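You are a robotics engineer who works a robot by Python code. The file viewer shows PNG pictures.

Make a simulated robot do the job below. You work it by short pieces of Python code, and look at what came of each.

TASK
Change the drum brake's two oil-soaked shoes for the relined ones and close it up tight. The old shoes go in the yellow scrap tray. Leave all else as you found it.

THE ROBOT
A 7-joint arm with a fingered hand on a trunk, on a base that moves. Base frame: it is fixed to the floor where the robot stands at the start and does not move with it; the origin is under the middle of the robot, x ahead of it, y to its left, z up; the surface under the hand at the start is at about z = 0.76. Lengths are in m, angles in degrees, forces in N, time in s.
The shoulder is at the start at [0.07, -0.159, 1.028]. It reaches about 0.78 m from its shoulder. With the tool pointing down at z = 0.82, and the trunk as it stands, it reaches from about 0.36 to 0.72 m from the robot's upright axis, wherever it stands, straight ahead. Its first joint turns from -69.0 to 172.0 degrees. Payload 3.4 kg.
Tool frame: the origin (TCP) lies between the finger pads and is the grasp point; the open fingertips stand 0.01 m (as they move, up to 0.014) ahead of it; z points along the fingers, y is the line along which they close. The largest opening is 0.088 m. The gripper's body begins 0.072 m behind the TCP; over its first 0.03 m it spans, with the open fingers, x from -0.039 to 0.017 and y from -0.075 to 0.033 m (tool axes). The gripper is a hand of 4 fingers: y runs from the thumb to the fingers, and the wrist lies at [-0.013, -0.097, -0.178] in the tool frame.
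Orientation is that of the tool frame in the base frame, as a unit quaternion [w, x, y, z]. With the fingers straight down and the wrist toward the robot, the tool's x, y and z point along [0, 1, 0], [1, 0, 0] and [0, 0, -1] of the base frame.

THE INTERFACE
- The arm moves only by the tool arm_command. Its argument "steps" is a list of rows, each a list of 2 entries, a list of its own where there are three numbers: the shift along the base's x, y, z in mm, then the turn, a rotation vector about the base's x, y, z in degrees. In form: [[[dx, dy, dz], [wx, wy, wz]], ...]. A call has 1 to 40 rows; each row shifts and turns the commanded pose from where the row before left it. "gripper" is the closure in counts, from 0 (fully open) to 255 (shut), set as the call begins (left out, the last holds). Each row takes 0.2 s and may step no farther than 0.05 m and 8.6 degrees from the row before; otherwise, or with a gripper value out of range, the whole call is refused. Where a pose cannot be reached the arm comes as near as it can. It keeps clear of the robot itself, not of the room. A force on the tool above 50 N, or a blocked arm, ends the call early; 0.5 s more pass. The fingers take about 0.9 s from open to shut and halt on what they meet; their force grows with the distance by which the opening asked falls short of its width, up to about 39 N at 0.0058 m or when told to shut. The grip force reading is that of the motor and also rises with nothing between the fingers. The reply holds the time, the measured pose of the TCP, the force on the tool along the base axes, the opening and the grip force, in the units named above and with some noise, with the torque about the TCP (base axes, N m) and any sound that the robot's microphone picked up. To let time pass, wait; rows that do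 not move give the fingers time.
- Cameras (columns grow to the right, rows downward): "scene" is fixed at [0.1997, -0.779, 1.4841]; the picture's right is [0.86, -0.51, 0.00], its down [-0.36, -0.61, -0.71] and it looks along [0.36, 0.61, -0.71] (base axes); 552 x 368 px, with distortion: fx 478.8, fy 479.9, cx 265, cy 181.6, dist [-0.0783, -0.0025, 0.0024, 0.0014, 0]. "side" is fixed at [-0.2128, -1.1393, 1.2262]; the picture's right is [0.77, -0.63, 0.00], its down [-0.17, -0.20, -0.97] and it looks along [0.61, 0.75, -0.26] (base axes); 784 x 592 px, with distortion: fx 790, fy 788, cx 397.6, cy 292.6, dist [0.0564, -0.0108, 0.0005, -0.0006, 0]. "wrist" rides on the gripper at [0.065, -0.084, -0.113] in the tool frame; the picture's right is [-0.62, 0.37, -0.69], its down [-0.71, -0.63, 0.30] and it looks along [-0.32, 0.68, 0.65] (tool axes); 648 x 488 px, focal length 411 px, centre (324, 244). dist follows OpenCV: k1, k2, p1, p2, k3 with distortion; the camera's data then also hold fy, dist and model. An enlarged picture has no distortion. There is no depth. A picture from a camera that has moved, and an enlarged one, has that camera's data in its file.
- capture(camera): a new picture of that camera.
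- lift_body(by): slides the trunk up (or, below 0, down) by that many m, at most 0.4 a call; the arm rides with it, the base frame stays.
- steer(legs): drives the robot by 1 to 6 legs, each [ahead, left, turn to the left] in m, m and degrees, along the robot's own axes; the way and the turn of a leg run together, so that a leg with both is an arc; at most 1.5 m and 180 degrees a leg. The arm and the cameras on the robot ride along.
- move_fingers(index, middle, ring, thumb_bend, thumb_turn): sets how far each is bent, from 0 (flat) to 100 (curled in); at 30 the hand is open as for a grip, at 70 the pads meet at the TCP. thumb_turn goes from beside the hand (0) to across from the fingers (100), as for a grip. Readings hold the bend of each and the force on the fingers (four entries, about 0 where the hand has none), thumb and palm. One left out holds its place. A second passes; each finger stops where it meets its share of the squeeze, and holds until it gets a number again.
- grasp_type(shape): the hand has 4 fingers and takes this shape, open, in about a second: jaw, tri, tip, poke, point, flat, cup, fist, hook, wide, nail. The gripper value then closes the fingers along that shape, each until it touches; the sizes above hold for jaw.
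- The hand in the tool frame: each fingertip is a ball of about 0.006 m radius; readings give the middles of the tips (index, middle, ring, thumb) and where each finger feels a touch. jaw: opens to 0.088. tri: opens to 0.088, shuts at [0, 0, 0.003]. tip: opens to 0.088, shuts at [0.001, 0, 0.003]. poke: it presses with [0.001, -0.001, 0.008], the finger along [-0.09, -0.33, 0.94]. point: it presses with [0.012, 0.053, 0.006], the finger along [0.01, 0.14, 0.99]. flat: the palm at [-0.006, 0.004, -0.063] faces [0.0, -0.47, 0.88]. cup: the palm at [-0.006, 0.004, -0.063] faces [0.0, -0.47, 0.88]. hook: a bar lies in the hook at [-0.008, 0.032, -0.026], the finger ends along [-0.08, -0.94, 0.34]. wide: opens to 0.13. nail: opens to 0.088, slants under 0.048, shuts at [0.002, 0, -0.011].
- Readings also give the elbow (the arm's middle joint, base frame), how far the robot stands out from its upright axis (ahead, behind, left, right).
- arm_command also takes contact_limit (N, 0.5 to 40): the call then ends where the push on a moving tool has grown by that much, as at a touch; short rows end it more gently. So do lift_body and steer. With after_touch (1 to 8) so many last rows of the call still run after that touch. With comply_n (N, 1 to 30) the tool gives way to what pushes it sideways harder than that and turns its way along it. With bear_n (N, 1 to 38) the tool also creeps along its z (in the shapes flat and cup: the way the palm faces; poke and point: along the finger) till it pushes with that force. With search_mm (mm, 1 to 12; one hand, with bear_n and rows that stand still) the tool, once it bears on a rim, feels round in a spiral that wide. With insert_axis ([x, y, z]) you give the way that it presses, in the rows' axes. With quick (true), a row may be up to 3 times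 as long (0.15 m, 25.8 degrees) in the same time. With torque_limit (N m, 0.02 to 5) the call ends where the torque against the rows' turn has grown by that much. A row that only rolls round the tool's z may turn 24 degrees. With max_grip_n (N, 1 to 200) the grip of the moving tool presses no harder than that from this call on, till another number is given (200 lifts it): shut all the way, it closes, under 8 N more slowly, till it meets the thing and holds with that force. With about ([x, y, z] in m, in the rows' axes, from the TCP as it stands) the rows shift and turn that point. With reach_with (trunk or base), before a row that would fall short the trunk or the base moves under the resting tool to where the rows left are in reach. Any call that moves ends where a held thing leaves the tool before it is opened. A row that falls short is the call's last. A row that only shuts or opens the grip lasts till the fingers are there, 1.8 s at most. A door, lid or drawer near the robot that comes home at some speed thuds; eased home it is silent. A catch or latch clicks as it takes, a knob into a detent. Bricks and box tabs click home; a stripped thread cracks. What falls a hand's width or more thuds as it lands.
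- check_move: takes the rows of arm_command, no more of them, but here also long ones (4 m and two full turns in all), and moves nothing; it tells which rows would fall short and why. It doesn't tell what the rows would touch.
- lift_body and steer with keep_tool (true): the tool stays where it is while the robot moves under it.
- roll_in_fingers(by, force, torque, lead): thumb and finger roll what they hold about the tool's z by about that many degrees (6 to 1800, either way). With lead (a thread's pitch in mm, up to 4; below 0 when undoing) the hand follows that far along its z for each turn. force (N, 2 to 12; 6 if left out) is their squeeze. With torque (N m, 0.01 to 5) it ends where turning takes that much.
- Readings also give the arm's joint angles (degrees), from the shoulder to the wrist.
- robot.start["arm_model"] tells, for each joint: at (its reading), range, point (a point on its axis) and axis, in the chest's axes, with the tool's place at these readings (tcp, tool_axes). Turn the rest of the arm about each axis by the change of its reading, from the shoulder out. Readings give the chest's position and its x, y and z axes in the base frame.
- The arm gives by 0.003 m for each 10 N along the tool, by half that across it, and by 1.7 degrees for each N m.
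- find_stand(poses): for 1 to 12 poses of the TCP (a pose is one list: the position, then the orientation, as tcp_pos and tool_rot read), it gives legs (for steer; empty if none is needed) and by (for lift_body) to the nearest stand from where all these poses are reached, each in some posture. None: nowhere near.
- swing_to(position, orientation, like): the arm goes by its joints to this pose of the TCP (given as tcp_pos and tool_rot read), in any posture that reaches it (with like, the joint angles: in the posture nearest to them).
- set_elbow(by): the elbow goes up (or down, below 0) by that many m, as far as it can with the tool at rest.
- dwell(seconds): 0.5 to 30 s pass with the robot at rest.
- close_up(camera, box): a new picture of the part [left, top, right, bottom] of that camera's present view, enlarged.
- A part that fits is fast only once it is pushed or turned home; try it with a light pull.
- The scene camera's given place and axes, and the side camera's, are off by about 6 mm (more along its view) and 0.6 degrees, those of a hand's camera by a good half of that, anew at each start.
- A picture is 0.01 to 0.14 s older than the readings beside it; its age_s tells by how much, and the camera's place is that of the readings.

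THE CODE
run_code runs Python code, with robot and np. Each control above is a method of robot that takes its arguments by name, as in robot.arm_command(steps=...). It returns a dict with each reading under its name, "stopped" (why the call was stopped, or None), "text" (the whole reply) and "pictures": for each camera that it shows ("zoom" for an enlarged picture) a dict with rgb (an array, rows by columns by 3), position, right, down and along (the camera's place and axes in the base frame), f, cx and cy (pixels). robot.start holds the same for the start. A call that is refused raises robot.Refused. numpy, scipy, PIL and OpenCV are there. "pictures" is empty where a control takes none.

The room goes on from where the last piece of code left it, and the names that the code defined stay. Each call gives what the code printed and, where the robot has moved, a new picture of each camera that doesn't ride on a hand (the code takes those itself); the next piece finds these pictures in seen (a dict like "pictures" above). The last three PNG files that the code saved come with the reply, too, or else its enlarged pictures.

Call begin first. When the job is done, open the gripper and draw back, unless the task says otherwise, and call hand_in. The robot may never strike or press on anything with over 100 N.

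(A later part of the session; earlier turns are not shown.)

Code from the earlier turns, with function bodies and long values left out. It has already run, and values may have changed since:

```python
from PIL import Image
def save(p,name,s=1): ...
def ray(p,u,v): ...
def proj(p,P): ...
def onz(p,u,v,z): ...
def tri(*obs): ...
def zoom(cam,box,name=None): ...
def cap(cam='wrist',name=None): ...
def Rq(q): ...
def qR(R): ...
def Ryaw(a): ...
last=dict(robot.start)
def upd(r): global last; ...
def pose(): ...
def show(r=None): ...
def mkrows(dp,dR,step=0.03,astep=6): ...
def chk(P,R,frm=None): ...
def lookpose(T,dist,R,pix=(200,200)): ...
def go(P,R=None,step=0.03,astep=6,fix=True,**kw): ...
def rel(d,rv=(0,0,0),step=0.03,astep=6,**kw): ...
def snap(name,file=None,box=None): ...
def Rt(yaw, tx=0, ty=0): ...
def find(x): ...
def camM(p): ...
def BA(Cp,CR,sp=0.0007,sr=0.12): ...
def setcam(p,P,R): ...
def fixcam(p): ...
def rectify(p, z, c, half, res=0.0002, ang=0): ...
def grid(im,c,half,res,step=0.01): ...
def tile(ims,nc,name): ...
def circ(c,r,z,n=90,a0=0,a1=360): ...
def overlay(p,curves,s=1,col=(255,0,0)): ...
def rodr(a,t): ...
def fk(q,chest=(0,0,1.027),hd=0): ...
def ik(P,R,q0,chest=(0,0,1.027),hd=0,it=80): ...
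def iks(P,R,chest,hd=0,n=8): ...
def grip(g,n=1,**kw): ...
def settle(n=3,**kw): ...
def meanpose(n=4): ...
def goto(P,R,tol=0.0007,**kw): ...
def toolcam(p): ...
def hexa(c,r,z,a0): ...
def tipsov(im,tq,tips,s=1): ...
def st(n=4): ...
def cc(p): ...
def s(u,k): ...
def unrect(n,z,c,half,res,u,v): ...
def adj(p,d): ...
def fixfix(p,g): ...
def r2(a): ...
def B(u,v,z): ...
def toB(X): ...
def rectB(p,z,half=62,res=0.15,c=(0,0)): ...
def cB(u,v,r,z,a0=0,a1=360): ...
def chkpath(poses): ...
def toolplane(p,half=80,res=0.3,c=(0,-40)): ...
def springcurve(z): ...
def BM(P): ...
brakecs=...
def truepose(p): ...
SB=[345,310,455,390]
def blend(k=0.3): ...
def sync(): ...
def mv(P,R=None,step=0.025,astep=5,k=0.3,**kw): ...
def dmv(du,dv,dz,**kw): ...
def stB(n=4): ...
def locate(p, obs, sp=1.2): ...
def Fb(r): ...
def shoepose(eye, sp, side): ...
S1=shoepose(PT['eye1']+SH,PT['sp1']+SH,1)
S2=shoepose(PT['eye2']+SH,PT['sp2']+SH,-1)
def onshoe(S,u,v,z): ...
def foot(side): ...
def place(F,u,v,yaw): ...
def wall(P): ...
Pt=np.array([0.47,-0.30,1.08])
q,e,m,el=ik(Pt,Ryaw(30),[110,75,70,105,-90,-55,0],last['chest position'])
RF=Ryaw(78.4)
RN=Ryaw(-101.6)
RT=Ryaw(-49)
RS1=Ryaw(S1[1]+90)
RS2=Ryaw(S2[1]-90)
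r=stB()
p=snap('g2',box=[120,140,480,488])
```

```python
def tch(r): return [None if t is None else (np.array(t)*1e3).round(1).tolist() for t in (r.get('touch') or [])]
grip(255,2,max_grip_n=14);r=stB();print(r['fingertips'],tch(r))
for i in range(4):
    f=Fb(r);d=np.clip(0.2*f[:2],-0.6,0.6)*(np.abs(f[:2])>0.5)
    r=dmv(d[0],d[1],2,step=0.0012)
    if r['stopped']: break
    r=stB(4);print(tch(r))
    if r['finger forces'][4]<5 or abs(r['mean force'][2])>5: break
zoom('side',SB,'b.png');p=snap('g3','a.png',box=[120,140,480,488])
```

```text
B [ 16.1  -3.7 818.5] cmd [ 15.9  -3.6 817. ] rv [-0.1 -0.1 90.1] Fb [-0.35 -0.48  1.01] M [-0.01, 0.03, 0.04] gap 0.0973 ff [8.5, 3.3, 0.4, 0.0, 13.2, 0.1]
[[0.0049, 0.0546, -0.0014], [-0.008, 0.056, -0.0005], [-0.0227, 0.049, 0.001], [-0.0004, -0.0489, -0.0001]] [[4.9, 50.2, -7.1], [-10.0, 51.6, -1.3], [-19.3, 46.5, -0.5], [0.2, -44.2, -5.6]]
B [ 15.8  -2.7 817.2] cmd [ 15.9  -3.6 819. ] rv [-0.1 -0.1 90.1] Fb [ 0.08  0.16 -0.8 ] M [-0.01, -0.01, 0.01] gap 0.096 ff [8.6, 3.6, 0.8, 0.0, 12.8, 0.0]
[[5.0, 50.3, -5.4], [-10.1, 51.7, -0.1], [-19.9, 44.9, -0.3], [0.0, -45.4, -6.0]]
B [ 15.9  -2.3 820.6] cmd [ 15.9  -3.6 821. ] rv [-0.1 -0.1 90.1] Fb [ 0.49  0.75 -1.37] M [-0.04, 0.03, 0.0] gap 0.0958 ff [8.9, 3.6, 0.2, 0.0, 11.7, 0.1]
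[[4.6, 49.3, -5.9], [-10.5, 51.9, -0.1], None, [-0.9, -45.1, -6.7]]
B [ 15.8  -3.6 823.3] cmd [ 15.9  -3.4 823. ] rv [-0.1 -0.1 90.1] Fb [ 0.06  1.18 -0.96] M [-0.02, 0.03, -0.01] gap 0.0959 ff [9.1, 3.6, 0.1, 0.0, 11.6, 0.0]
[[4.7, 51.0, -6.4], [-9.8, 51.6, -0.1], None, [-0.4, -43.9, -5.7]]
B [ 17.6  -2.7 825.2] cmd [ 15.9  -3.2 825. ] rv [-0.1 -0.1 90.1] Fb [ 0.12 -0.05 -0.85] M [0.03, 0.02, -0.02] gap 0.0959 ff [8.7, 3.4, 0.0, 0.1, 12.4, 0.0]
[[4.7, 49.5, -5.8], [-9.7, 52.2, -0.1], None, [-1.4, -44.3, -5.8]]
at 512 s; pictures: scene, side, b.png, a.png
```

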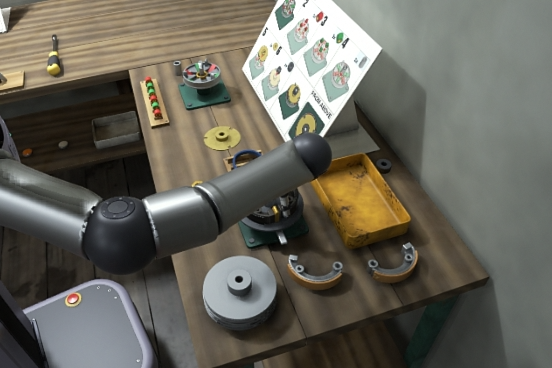

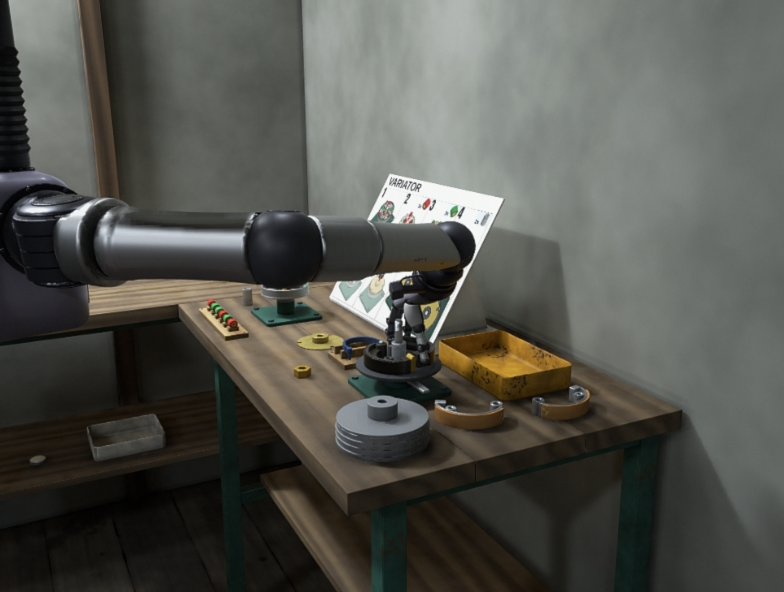

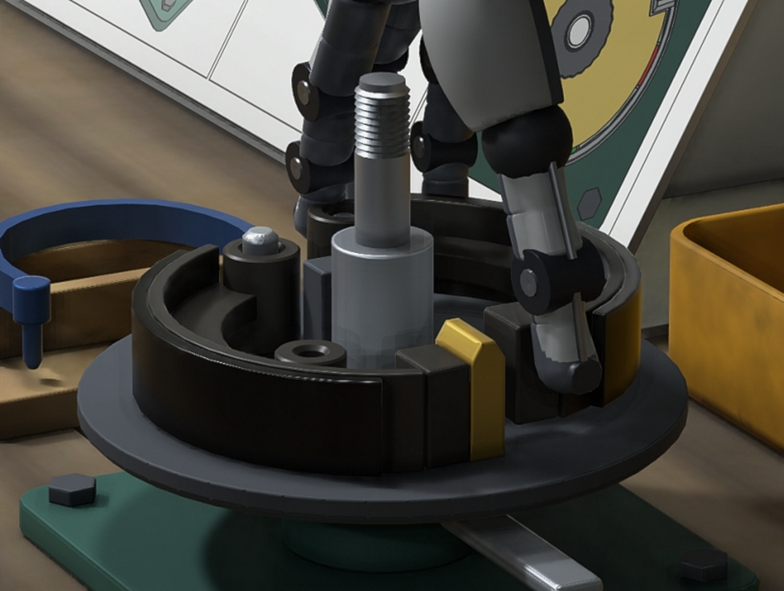

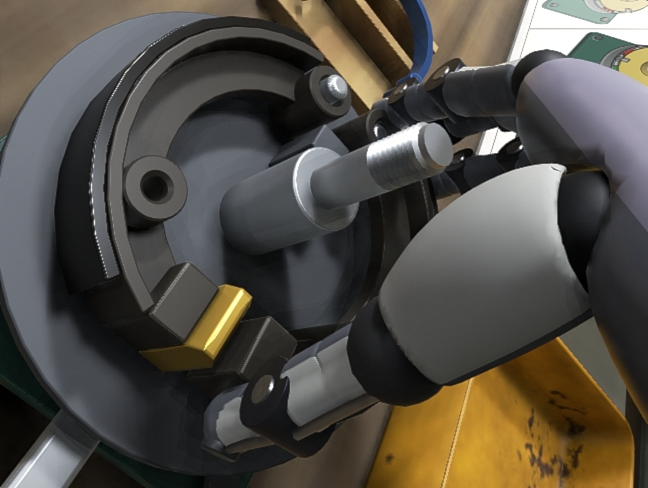

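```python
for i in range(6):
    f=Fb(r);d=np.clip(0.2*f[:2],-0.6,0.6)*(np.abs(f[:2])>0.5)
    r=dmv(d[0],d[1],4,step=0.002,contact_limit=4)
    if r['stopped']: break
    r=stB(3);print(tch(r))
    if r['finger forces'][4]<5 or abs(r['mean force'][2])>5: break
zoom('side',SB,'b.png');p=snap('g4','a.png',box=[120,140,480,488])
```

```text
B [ 15.8  -2.9 827.6] cmd [ 15.9  -3.2 829. ] rv [-0.1 -0.1 90.1] Fb [-0.04  0.21 -0.49] M [0.02, 0.03, -0.03] gap 0.0959 ff [8.7, 3.3, 0.0, 0.0, 12.3, 0.0]
[[5.1, 49.5, -5.9], [-9.4, 51.7, -0.2], None, [-0.8, -44.8, -6.3]]
B [ 15.5  -2.1 831.8] cmd [ 15.9  -3.2 833. ] rv [-0.1 -0.1 90.1] Fb [-0.06  0.34 -0.84] M [-0.02, 0.02, 0.01] gap 0.0959 ff [8.4, 3.0, 0.1, 0.1, 11.3, 0.0]
[[5.2, 50.2, -5.8], [-10.4, 51.6, 0.6], None, [0.1, -44.7, -6.1]]
B [ 15.8  -3.2 835.9] cmd [ 15.9  -3.2 837. ] rv [-0.1 -0.1 90.1] Fb [-0.07  1.57 -1.23] M [0.01, -0.02, -0.02] gap 0.0959 ff [8.9, 3.0, 0.2, 0.1, 10.8, 0.0]
[[5.3, 50.0, -6.3], [-9.4, 51.4, -0.6], None, [0.2, -44.7, -5.9]]
B [ 15.7  -3.7 838.2] cmd [ 15.9  -2.9 841. ] rv [-0.1 -0.1 90.1] Fb [-0.16  1.08 -1.21] M [0.03, 0.05, -0.01] gap 0.0958 ff [9.1, 2.7, 0.0, 0.0, 11.3, 0.0]
[[5.3, 50.4, -4.3], [-9.7, 52.4, 0.3], None, [-1.3, -45.1, -6.0]]
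B [ 16.2  -3.1 842.5] cmd [ 15.9  -2.6 845. ] rv [-0.1 -0.1 90.1] Fb [-0.21  0.01 -0.87] M [-0.02, 0.02, -0.02] gap 0.0958 ff [8.8, 2.6, 0.1, 0.1, 11.7, 0.1]
[[4.5, 50.5, -4.8], [-9.7, 52.0, 0.4], None, [-0.1, -43.8, -5.4]]
B [ 16.3  -1.7 847.7] cmd [ 15.9  -2.6 849. ] rv [-0.1 -0.1 90.1] Fb [-0.24 -0.19 -1.1 ] M [0.01, -0.01, 0.05] gap 0.0961 ff [8.9, 2.9, 0.0, 0.1, 11.9, 0.0]
[[5.2, 50.1, -4.1], [-10.5, 50.4, 0.1], None, [0.2, -45.1, -6.9]]
at 523 s; pictures: scene, side, b.png, a.png
```

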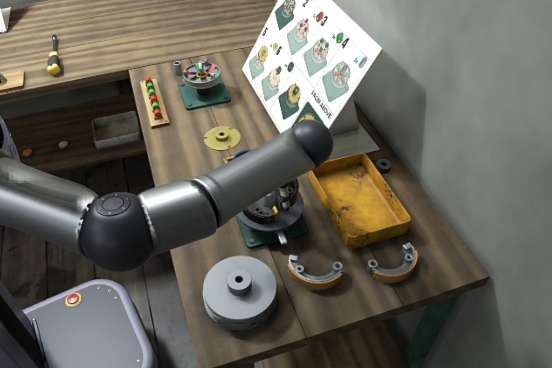

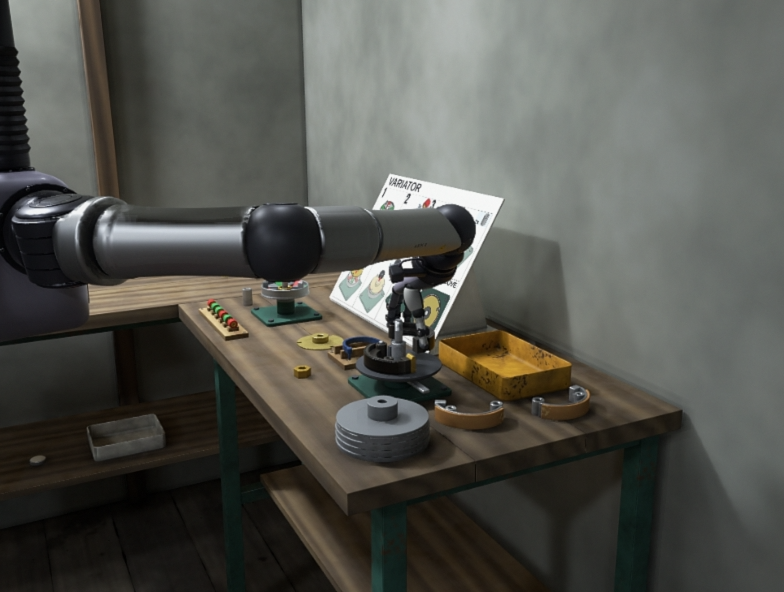

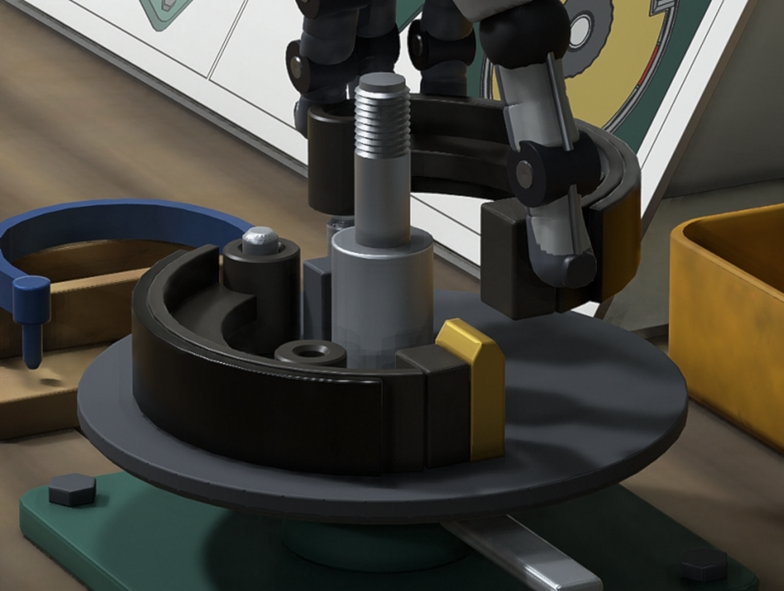

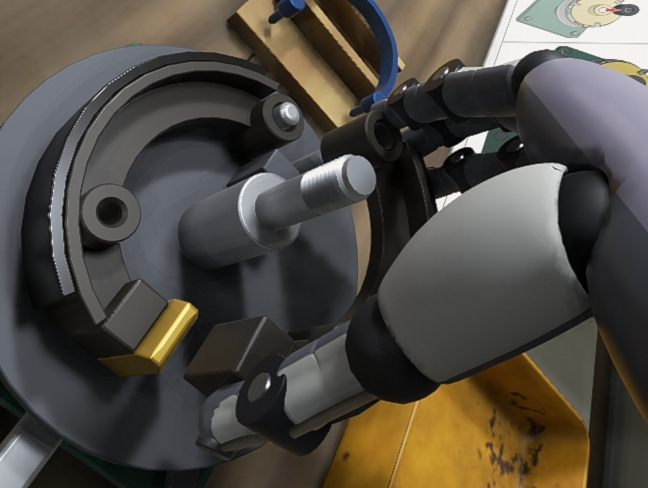

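```python
dmv(3,0,58,step=0.012)
mv(B(70,-10,0.91),RT,step=0.015,astep=5);r=stB(3);print(tch(r),r['joint angles'],r['elbow'])
mv(B(170,11,0.87),RT,step=0.015);mv(B(170,11,0.825),RT,step=0.01);r=stB(3);print(tch(r),r['joint angles'],r['elbow'])
def rrect(u0,u1,v0,v1,z): return BM([(u0,v0,z),(u1,v0,z),(u1,v1,z),(u0,v1,z),(u0,v0,z)])
p=snap('t1');Image.fromarray(overlay(fixcam(p),[rrect(112,234,-122,71,0.80)],1.5)).save('a.png')
zoom('scene',[290,130,425,255],'b.png');zoom('side',[420,240,590,400],'c.png');
```

```text
B [ 70.7 -10.8 908.5] cmd [ 70.2 -10.2 909.4] rv [ -0.1   0.3 -37.1] Fb [-0.25  0.12 -0.7 ] M [0.02, 0.0, 0.01] gap 0.097 ff [9.1, 2.7, 0.0, 0.0, 12.0, 0.0]
[[4.8, 49.6, -5.7], [-9.5, 51.4, -0.5], None, [0.0, -45.2, -6.0]] [120.2, 49.1, 58.3, 91.4, -108.1, -80.4, 90.1] [0.2497, -0.3535, 1.1214]
B [170.5  10.8 824.5] cmd [170.1  11.  825. ] rv [ -0.1   0.3 -37.7] Fb [ 0.04 -0.41 -0.71] M [-0.01, -0.03, -0.02] gap 0.0969 ff [9.1, 2.7, 0.0, 0.1, 12.1, 0.0]
[[4.9, 49.8, -5.0], [-10.5, 51.6, 0.0], None, [-0.8, -44.4, -5.7]] [99.2, 28.7, 61.5, 51.7, -105.6, -66.2, 79.9] [0.325, -0.2707, 1.0635]
at 535 s; pictures: scene, side, a.png, b.png, c.png
```

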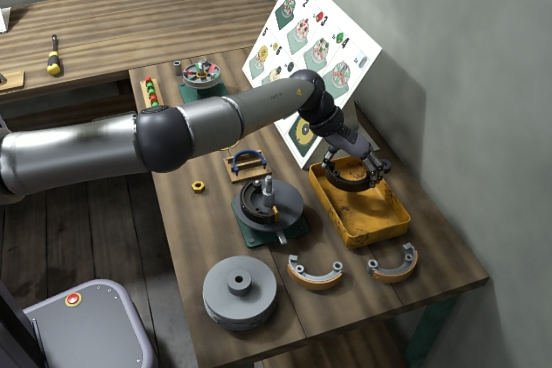

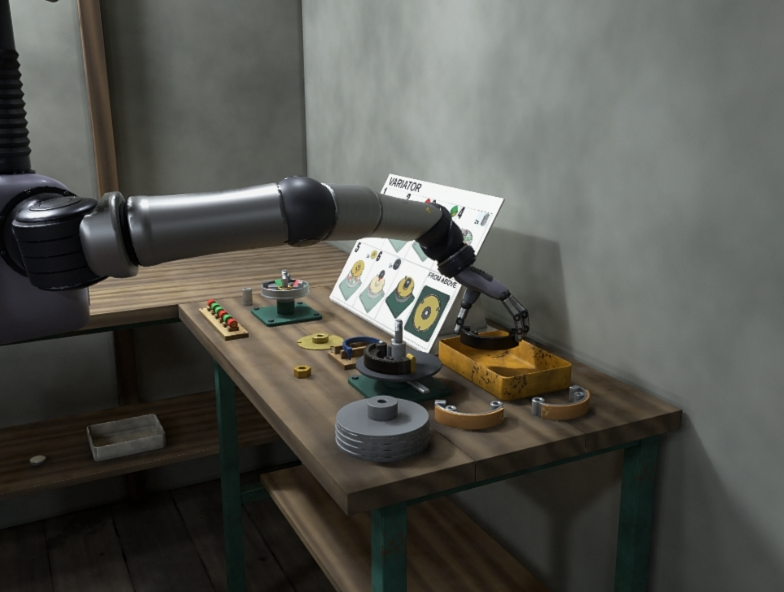

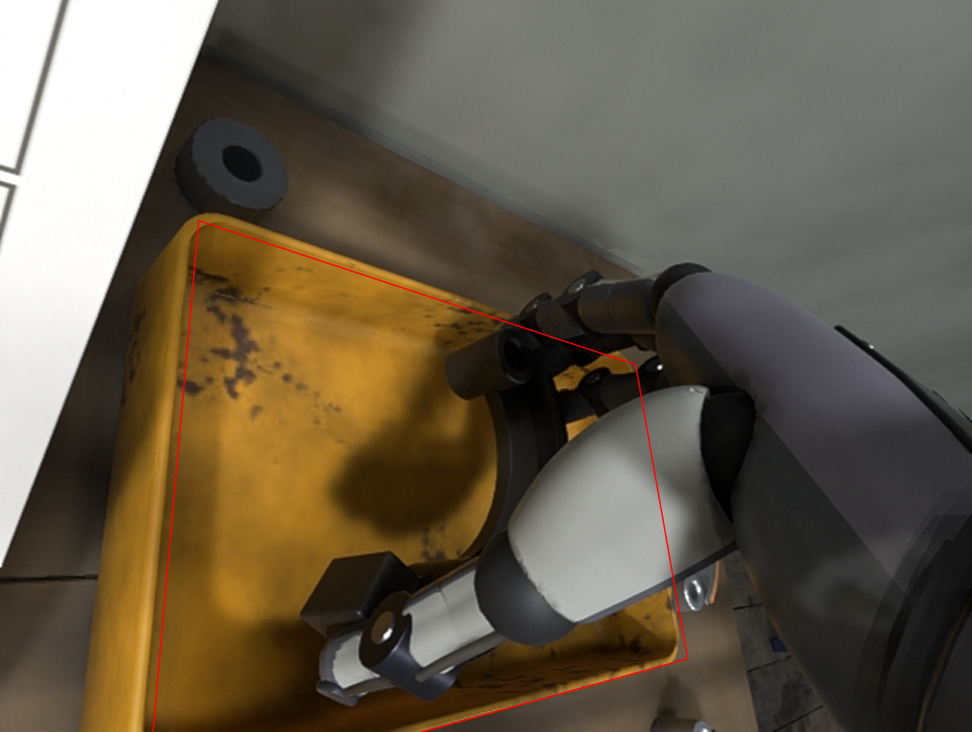

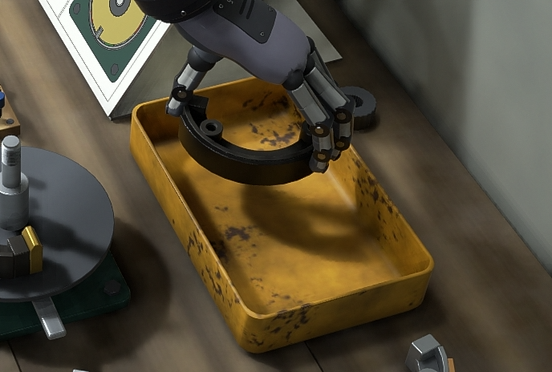

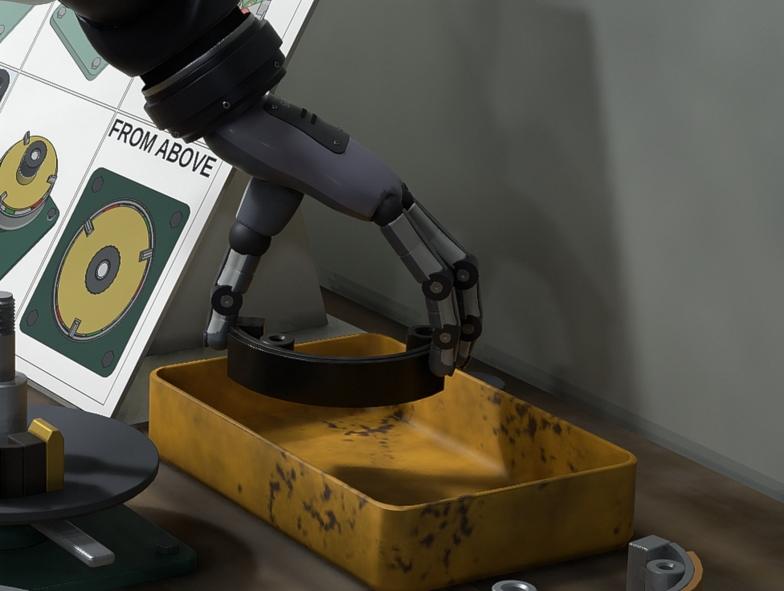

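```python
r=mv(B(170,11,0.790),RT,step=0.003,contact_limit=2.5);stB(3)
if not r['stopped']:
    r=dmv(0,0,-18,step=0.0012,contact_limit=2.5);r=stB(3)
zoom('scene',[290,130,425,255],'b.png');print(r['fingertips'])
```

```text
B [171.   10.5 789.5] cmd [170.   10.7 789.7] rv [ -0.1  -0.1 -37.7] Fb [-0.29  0.   -1.  ] M [0.02, 0.0, 0.0] gap 0.0969 ff [9.0, 2.6, 0.1, 0.0, 12.0, 0.0]
STOP stopped in row 11: the force on the tool changed by as much 
B [169.   11.7 779.4] cmd [169.   11.9 779.4] rv [ -0.1  -0.1 -37.7] Fb [-0.25  0.88  1.21] M [-0.06, -0.07, 0.01] gap 0.0969 ff [8.7, 2.6, 0.0, 0.1, 11.9, 0.0]
[[0.0053, 0.0529, -0.0006], [-0.0086, 0.0551, 0.0003], [-0.0225, 0.0492, 0.0001], [0.0007, -0.05, 0.0018]]
at 542 s; pictures: scene, side, b.png
```

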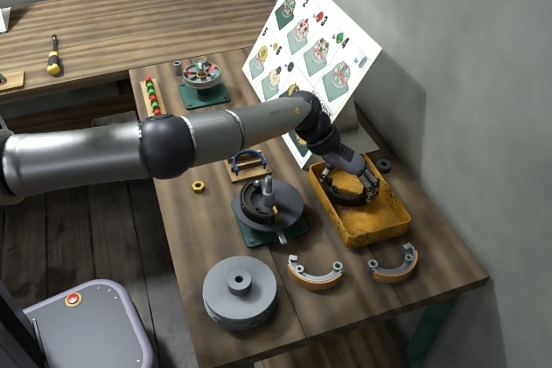

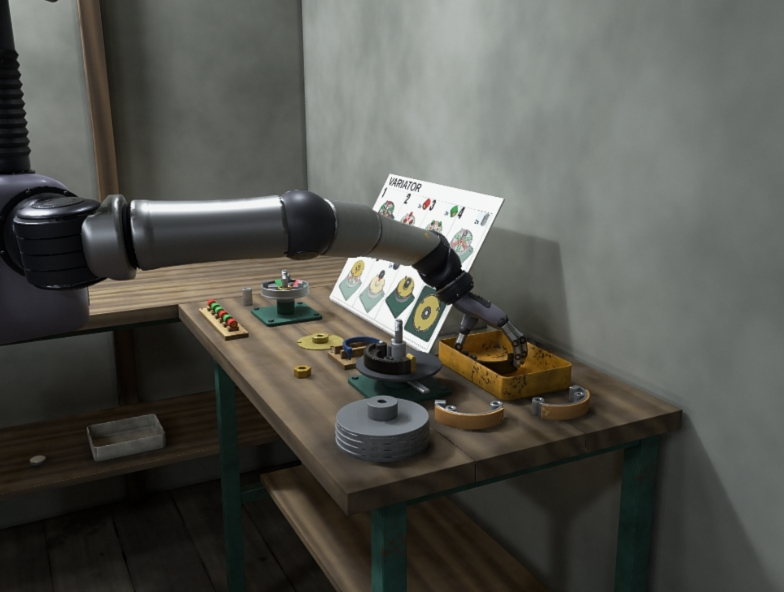

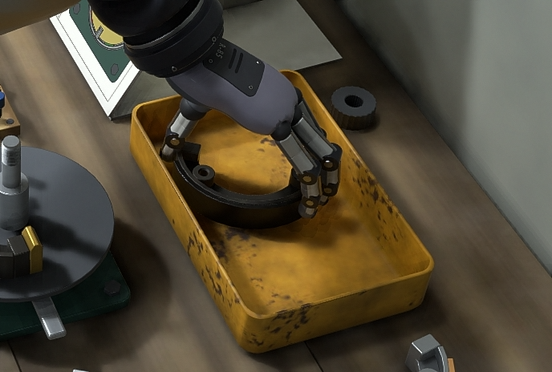

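```python
r=grip(48,2);r=stB(3);print(r['fingertips'])
r=dmv(0,0,40,step=0.004,contact_limit=3);stB(3)
dmv(0,0,80,step=0.02);grip(35,1)
mv(B(-15.8,3.5,0.92),RN);mv(B(-15.8,3.5,0.845),RN,step=0.015);r=stB();print(r['joint angles'],r['elbow'],r['fingertips'])
p=snap('h1',box=[120,140,480,488]);Image.fromarray(overlay(fixcam(p),brakecs[:6],1.5)).save('a.png')
zoom('side',SB,'b.png');zoom('scene',[290,130,425,255],'c.png');
```

```text
B [169.   11.7 779. ] cmd [169.   11.9 779.4] rv [ -0.1  -0.1 -37.7] Fb [-0.04 -0.27  0.01] M [0.0, 0.04, -0.04] gap 0.1039 ff [0.0, 0.1, 0.1, 0.0, 0.1, 0.0]
[[0.0056, 0.0594, -0.0027], [-0.0095, 0.058, -0.0023], [-0.0234, 0.0603, -0.006], [0.0002, -0.0586, -0.0032]]
B [169.3  11.5 818.7] cmd [169.   11.9 819.4] rv [ -0.1  -0.1 -37.7] Fb [ 0.25  0.06 -0.13] M [0.0, 0.0, -0.02] gap 0.1039 ff [0.1, 0.0, 0.0, 0.0, 0.1, 0.1]
B [-14.4   1.4 846.4] cmd [-15.4   3.3 845.5] rv [  0.1   0.1 -89.8] Fb [ 0.02 -0.08 -0.09] M [0.06, 0.0, -0.01] gap 0.1108 ff [0.0, 0.0, 0.0, 0.0, 0.0, 0.0]
[124.4, 33.0, 39.0, 93.9, -82.0, -91.7, 146.7] [0.2843, -0.2962, 1.1519] [[0.0051, 0.0613, -0.0051], [-0.0104, 0.0625, -0.0037], [-0.0247, 0.0621, -0.0073], [-0.0003, -0.0619, -0.006]]
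at 554 s; pictures: scene, side, a.png, b.png, c.png
```

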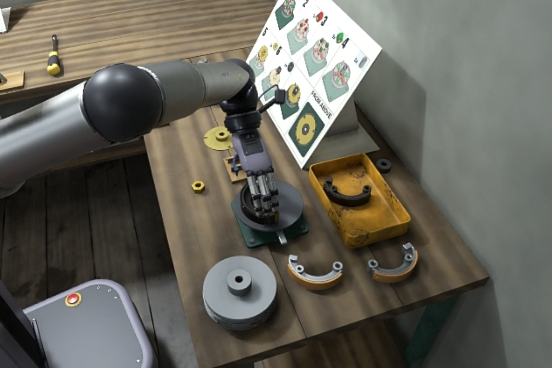

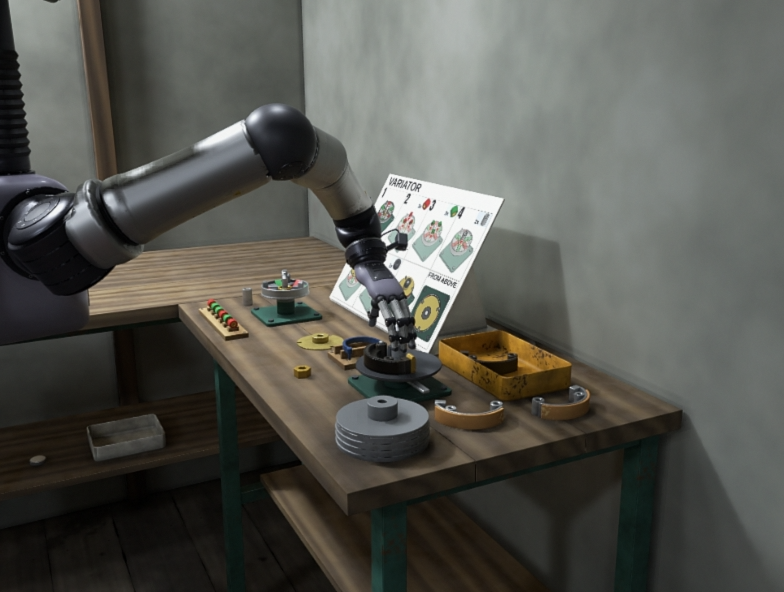

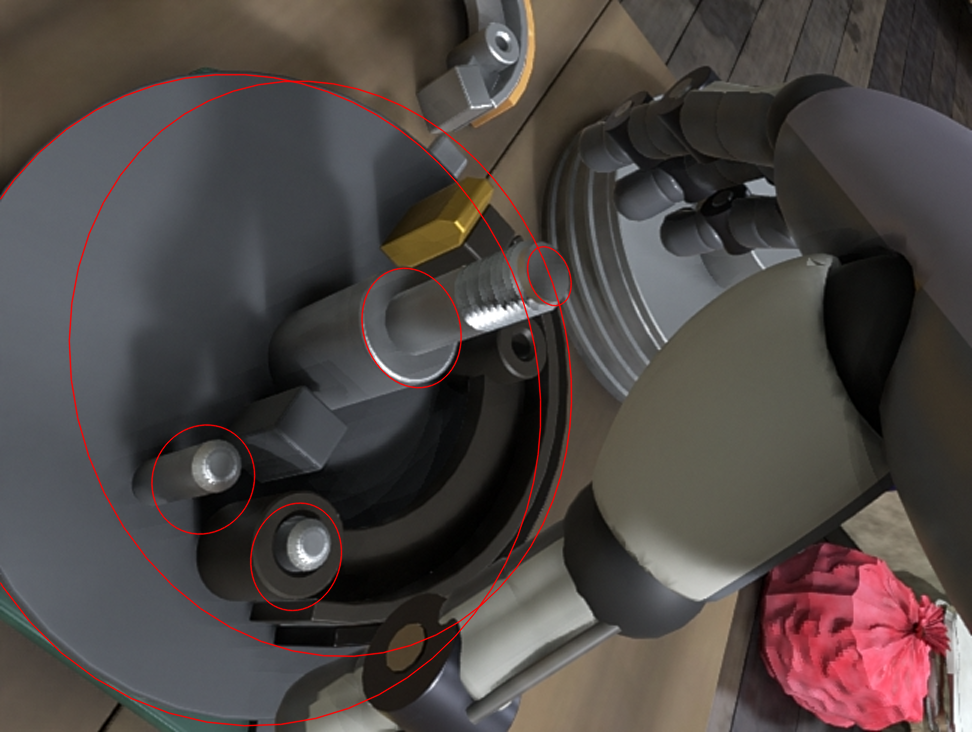

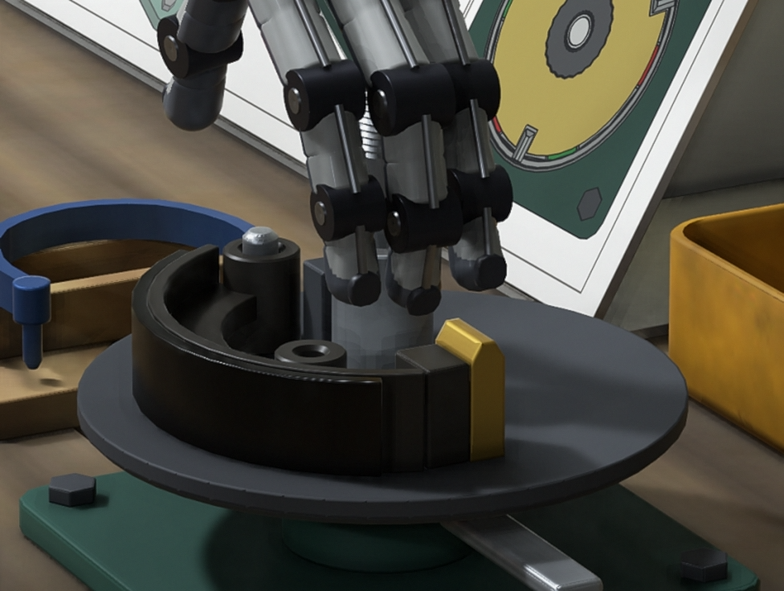

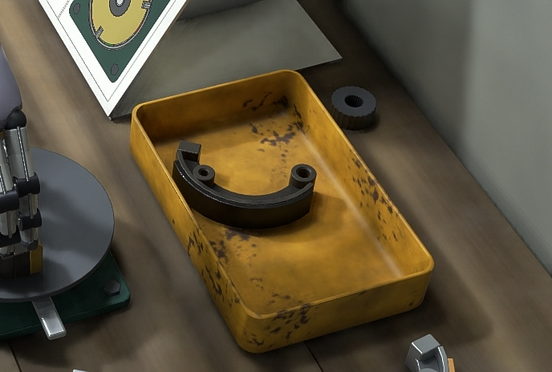

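```python
r=mv(B(-15.8,3.5,0.8170),RN,step=0.002,contact_limit=3);stB()
grip(255,2,max_grip_n=7);grip(255,2,max_grip_n=14);r=stB();print(r['fingertips'],tch(r))
p=snap('h2',box=[120,140,480,488]);NEAR0=(pose(),truepose(p));nearS=zoom('side',SB);nearC=zoom('scene',[225,165,315,235])
def lift(n,dz,lim=5):
    r=last
    for i in range(n):
        f=Fb(r);d=np.clip(0.2*f[:2],-0.6,0.6)*(np.abs(f[:2])>0.5)
        r=dmv(d[0],d[1],dz,step=0.002,contact_limit=4)
        if r['stopped']: return False
        r=stB(3);print('   ',tch(r))
        if r['finger forces'][4]<5 or abs(r['mean force'][2])>lim: return False
    return True
ok=lift(3,2.5)
zoom('side',SB,'b.png');p=snap('h3','a.png',box=[120,140,480,488])
```

```text
B [-15.6   2.9 816.8] cmd [-15.7   3.3 816.9] rv [  0.1   0.1 -89.8] Fb [ 0.12  0.1  -0.1 ] M [-0.01, 0.03, 0.0] gap 0.1108 ff [0.0, 0.0, 0.1, 0.0, 0.0, 0.0]
B [-16.3   2.7 820. ] cmd [-15.7   3.3 816.9] rv [  0.3  -0.2 -89.6] Fb [-0.38 -1.95  3.96] M [0.11, -0.04, 0.07] gap 0.0839 ff [12.4, 5.2, 0.6, 0.0, 20.9, 0.0]
[[0.0047, 0.0536, -0.0005], [-0.0092, 0.0521, 0.0014], [-0.0247, 0.0455, 0.0002], [-0.0007, -0.05, 0.0008]] [[4.7, 49.2, -4.1], [-9.8, 49.5, 1.6], [-20.5, 41.2, 0.4], [0.9, -45.4, -4.8]]
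B [-15.9   2.5 820.5] cmd [-15.7   2.9 819.4] rv [  0.3  -0.1 -89.6] Fb [-2.07 -1.25  0.1 ] M [0.09, -0.06, 0.06] gap 0.084 ff [12.0, 5.9, 1.5, 0.0, 21.8, 0.0]
    [[4.9, 49.7, -3.9], [-10.7, 49.1, 2.3], [-19.9, 41.2, -0.5], [-0.7, -45.9, -2.5]]
B [-15.6   1.9 821.4] cmd [-16.2   2.7 821.9] rv [  0.3  -0.1 -89.6] Fb [-1.31 -1.19 -1.51] M [-0.03, -0.01, 0.05] gap 0.0836 ff [11.5, 5.3, 1.1, 0.0, 19.9, 0.0]
    [[6.2, 49.6, -4.0], [-10.0, 49.2, 2.1], [-19.9, 41.5, -0.6], [1.9, -46.1, -3.0]]
B [-14.5   0.8 825. ] cmd [-16.4   2.4 824.4] rv [  0.3  -0.1 -89.8] Fb [-0.62 -0.37 -0.99] M [0.03, 0.02, 0.03] gap 0.0842 ff [10.4, 5.9, 1.1, 0.0, 21.1, 0.0]
    [[6.3, 48.2, -4.3], [-10.8, 48.3, 1.2], [-20.4, 41.8, 0.9], [0.5, -46.5, -2.5]]
at 567 s; pictures: scene, side, b.png, a.png
```

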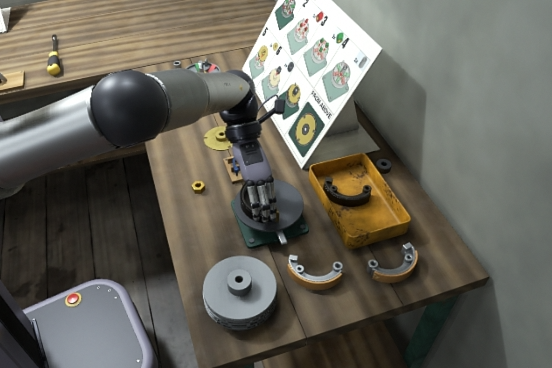

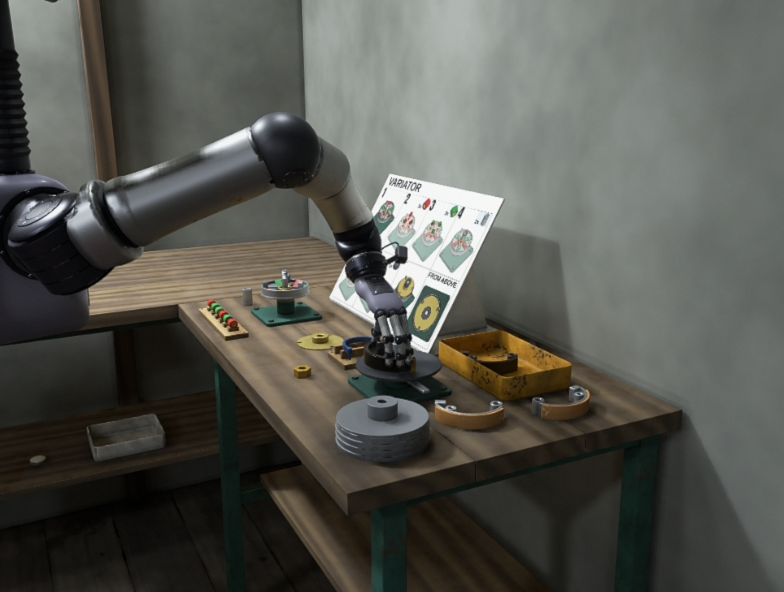

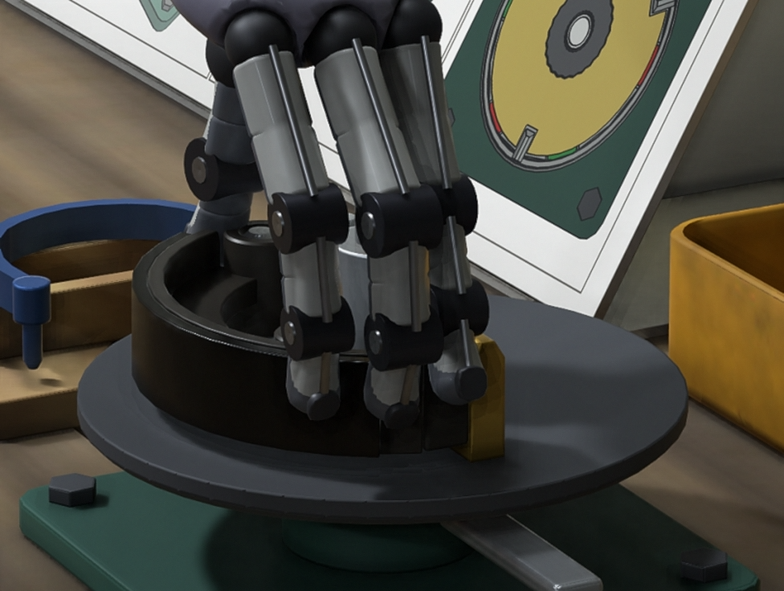

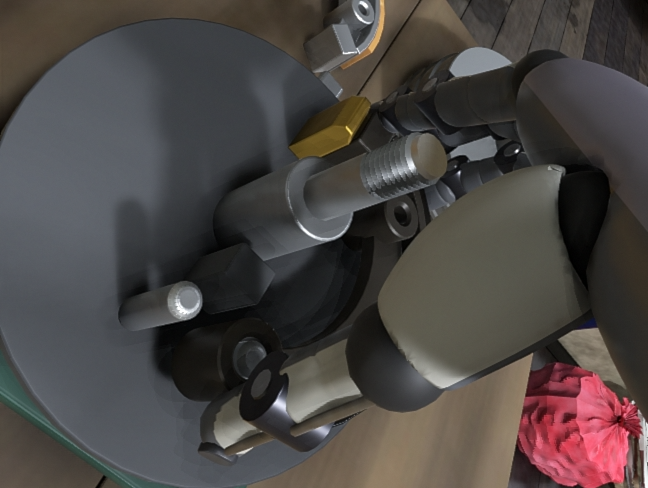

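```python
ok=lift(7,4);print(ok)
zoom('side',SB,'b.png');p=snap('h4','a.png',box=[120,140,480,488])
```

```text
B [-15.3   1.4 829. ] cmd [-16.5   2.4 828.4] rv [  0.3  -0.1 -89.8] Fb [-0.33 -0.32 -0.83] M [-0.02, -0.02, 0.02] gap 0.0842 ff [10.4, 5.7, 1.0, 0.0, 21.4, 0.0]
    [[5.5, 48.6, -4.2], [-9.8, 48.1, 2.1], [-20.5, 41.4, 1.4], [0.9, -46.9, -2.9]]
B [-15.1  -0.  831.4] cmd [-16.5   2.4 832.4] rv [  0.    0.  -89.7] Fb [-0.43 -0.82 -1.03] M [0.0, -0.03, -0.03] gap 0.0835 ff [10.2, 5.6, 1.0, 0.1, 21.1, 0.0]
    [[6.0, 48.3, -2.2], [-9.3, 47.4, 3.1], [-19.9, 41.0, 1.7], [0.7, -47.5, -3.8]]
B [-15.3   1.1 835.9] cmd [-16.5   2.3 836.4] rv [  0.    0.  -89.7] Fb [ 0.37  0.27 -0.86] M [-0.01, -0.01, -0.01] gap 0.0834 ff [10.1, 5.5, 0.9, 0.0, 22.2, 0.0]
    [[5.5, 48.0, -3.8], [-9.5, 47.7, 2.6], [-20.0, 41.0, 1.3], [0.1, -47.4, -3.1]]
B [-15.2   0.1 839.8] cmd [-16.5   2.3 840.4] rv [ -0.1   0.1 -89.7] Fb [-0.38 -0.32 -0.66] M [0.0, -0.02, 0.03] gap 0.0835 ff [9.8, 5.8, 1.3, 0.0, 22.0, 0.1]
    [[5.8, 47.8, -3.4], [-9.6, 48.3, 2.7], [-19.6, 40.1, 1.0], [0.9, -47.1, -2.6]]
B [-15.2   1.  845.4] cmd [-16.5   2.3 844.4] rv [ -0.1   0.1 -89.7] Fb [-0.47 -0.29 -0.9 ] M [0.03, 0.03, 0.0] gap 0.0836 ff [9.9, 5.9, 1.6, 0.0, 21.9, 0.0]
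    [[5.7, 48.5, -3.0], [-9.7, 47.9, 2.8], [-19.5, 40.8, 1.0], [0.9, -46.8, -2.1]]
B [-14.9   1.2 847.9] cmd [-16.5   2.3 848.4] rv [  0.    0.  -89.7] Fb [ 0.15 -0.44 -0.56] M [0.03, -0.04, -0.04] gap 0.0836 ff [9.8, 6.0, 1.6, 0.0, 22.6, 0.1]
    [[5.4, 47.5, -2.8], [-10.1, 47.7, 3.6], [-19.8, 40.5, 1.3], [0.6, -47.8, -1.9]]
B [-15.6   1.8 851.9] cmd [-16.5   2.3 852.4] rv [  0.    0.  -89.7] Fb [ 0.12  0.05 -0.83] M [-0.03, -0.03, 0.03] gap 0.0836 ff [10.0, 5.9, 1.5, 0.1, 22.6, 0.0]
    [[5.9, 48.2, -2.7], [-9.7, 47.9, 3.4], [-19.8, 41.0, 1.7], [-0.5, -47.4, -2.5]]
True
at 579 s; pictures: scene, side, b.png, a.png
```

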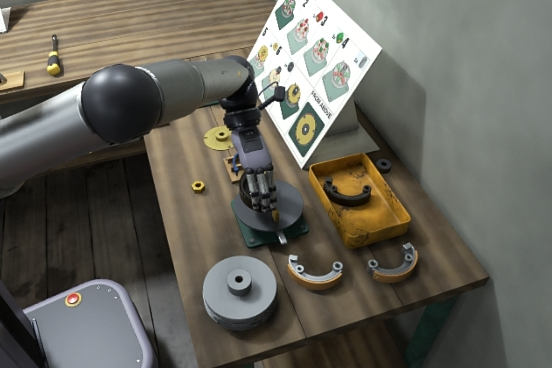

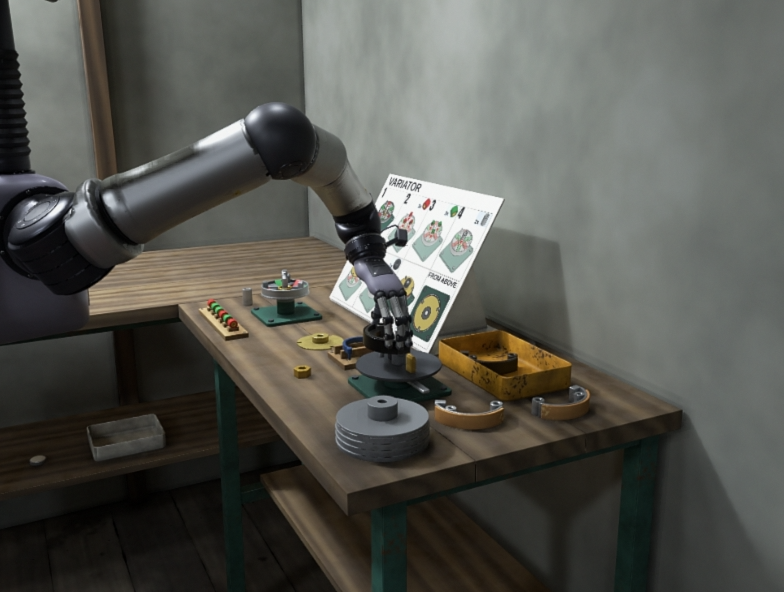

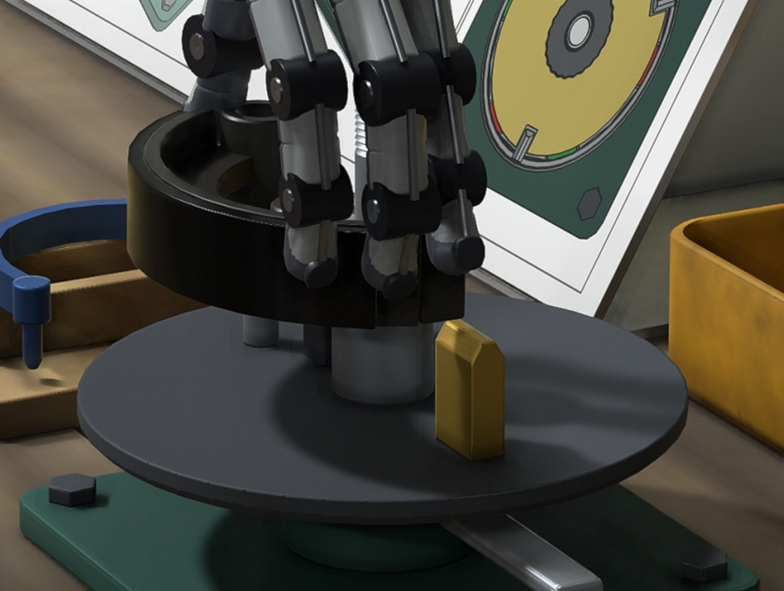

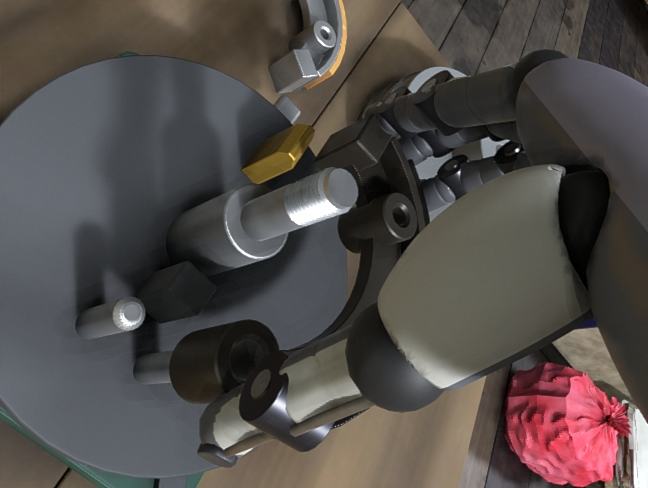

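```python
dmv(-2,0,58,step=0.015)
mv(B(168,-57,0.89),RT,step=0.02,astep=6);mv(B(168,-57,0.828),RT,step=0.015);r=stB(3);print(tch(r),r['joint angles'],r['elbow'])
zoom('scene',[290,130,425,255],'b.png')
if r['finger forces'][4]>5:
    r=mv(B(168,-57,0.790),RT,step=0.003,contact_limit=2.5);stB(3)
    if not r['stopped']:
        r=dmv(0,0,-16,step=0.0012,contact_limit=2.5);r=stB(3)
zoom('scene',[290,130,425,255],'c.png');print(r['fingertips'])
```

```text
B [167.  -58.1 827.5] cmd [167.7 -57.3 827.8] rv [ -0.1   0.2 -37.2] Fb [-0.02 -0.09 -0.61] M [0.0, 0.02, -0.02] gap 0.0839 ff [10.2, 5.6, 1.3, 0.0, 23.3, 0.0]
[[5.9, 47.9, -2.8], [-10.1, 48.0, 2.9], [-20.7, 39.7, 0.9], [0.4, -47.0, -1.6]] [108.3, 33.5, 42.5, 56.1, -93.5, -55.7, 76.8] [0.31, -0.2982, 1.0896]
B [168.3 -58.1 789.2] cmd [168.1 -57.4 789.8] rv [ -0.2   0.3 -37.8] Fb [-0.09 -0.17 -0.85] M [0.04, 0.0, -0.02] gap 0.0841 ff [10.3, 5.4, 1.6, 0.0, 23.4, 0.0]
STOP stopped in row 10: the force on the tool changed by as much 
B [169.8 -56.4 783.7] cmd [169.7 -56.6 783.6] rv [ -0.1   0.3 -37.8] Fb [ 0.3  -0.07  1.18] M [0.09, 0.04, -0.01] gap 0.0841 ff [10.5, 5.4, 1.6, 0.2, 23.7, 0.0]
[[0.0049, 0.0517, 0.0005], [-0.0084, 0.0513, 0.0032], [-0.0225, 0.0428, 0.0011], [0.0, -0.0505, 0.001]]
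at 593 s; pictures: scene, side, b.png, c.png
```

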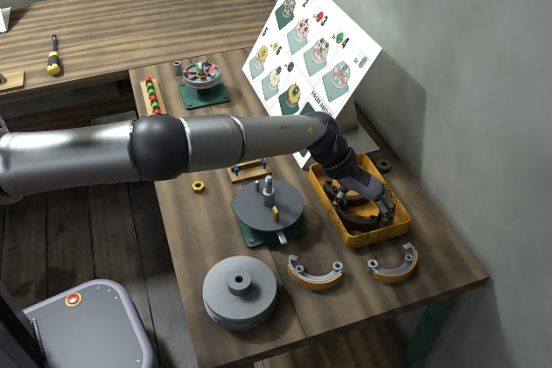

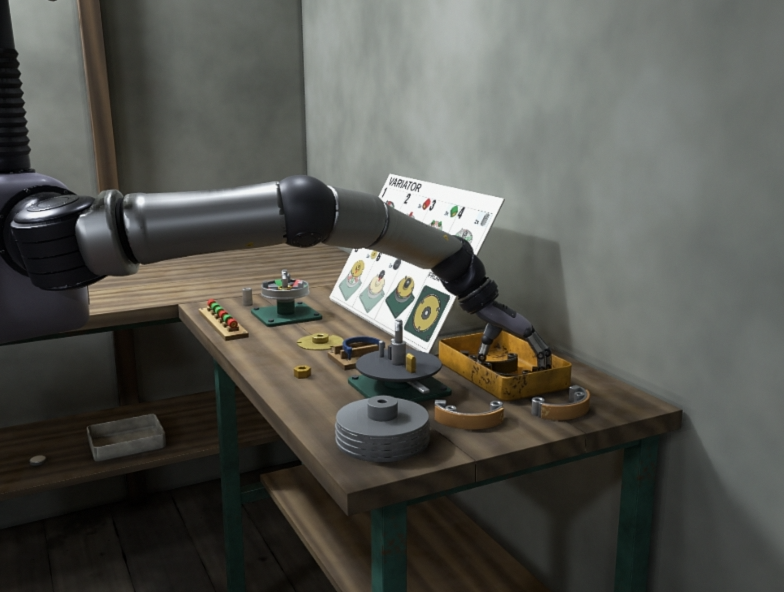

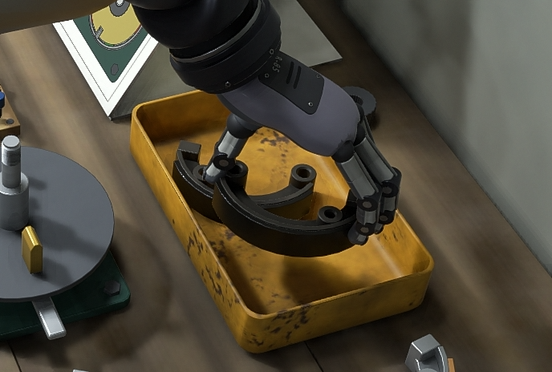

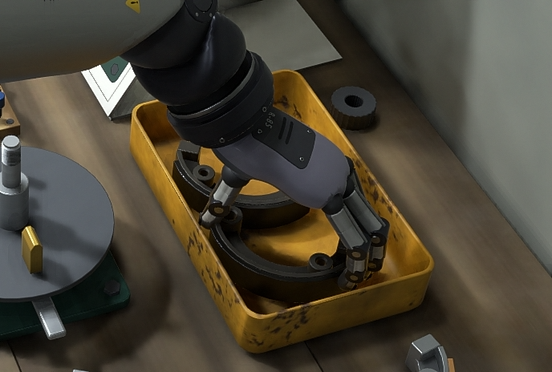

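```python
r=grip(48,2);r=stB(3)
r=dmv(0,0,40,step=0.004,contact_limit=3);stB(3)
dmv(0,0,70,step=0.02);grip(35,1)
zoom('scene',[290,130,425,255],'c.png')
mv(onshoe(S1,16,-3.5,0.90),RS1);r=mv(onshoe(S1,16,-3.5,0.815),RS1,step=0.012,contact_limit=4);r=stB();print(r['joint angles'],r['elbow'])
def shoecurves(S,side,z):
    def c(u,v,r,a0=0,a1=360):
        a=np.radians(np.linspace(a0,a1,50));return np.array([onshoe(S,side*(u+r*np.cos(t)),v+r*np.sin(t),z) for t in a])
    return [c(10.2,39,8.2),c(10.2,39,5.3),c(30.2,-25,7.5),c(30.2,-25,4),c(0,0,53.7,-62,62),c(0,0,47,-72,67),np.array([onshoe(S,side*u,v,z) for u,v in ((4.5,-47),(14.5,-47),(14.5,-32),(4.5,-32),(4.5,-47))])]
p=snap('k1',box=[60,140,420,488]);Image.fromarray(overlay(fixcam(p),shoecurves(S1,1,0.782),1.7)).save('a.png')
zoom('side',[370,290,520,440],'b.png');
```

```text
B [170.1 -56.2 783.3] cmd [169.7 -56.6 783.6] rv [ -0.2   0.3 -37.8] Fb [ 0.09 -0.27  0.09] M [0.0, -0.02, 0.02] gap 0.102 ff [0.1, 0.0, 0.0, 0.0, 0.0, 0.1]
B [169.6 -57.8 822.1] cmd [169.7 -56.6 823.6] rv [ -0.2   0.3 -37.8] Fb [-0.   -0.33  0.14] M [-0.03, -0.02, 0.04] gap 0.102 ff [0.1, 0.1, 0.0, 0.0, 0.0, 0.0]
B [  32.3 -143.3  814.7] cmd [  32.8 -141.7  814.9] rv [  0.1   0.1 -30.8] Fb [ 0.03 -0.04  0.12] M [-0.02, -0.04, 0.02] gap 0.1126 ff [0.0, 0.1, 0.1, 0.1, 0.0, 0.1]
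[133.3, 69.8, 29.6, 101.6, -119.4, -58.4, 82.9] [0.1678, -0.4177, 1.0909]
at 609 s; pictures: scene, side, c.png, a.png, b.png
```

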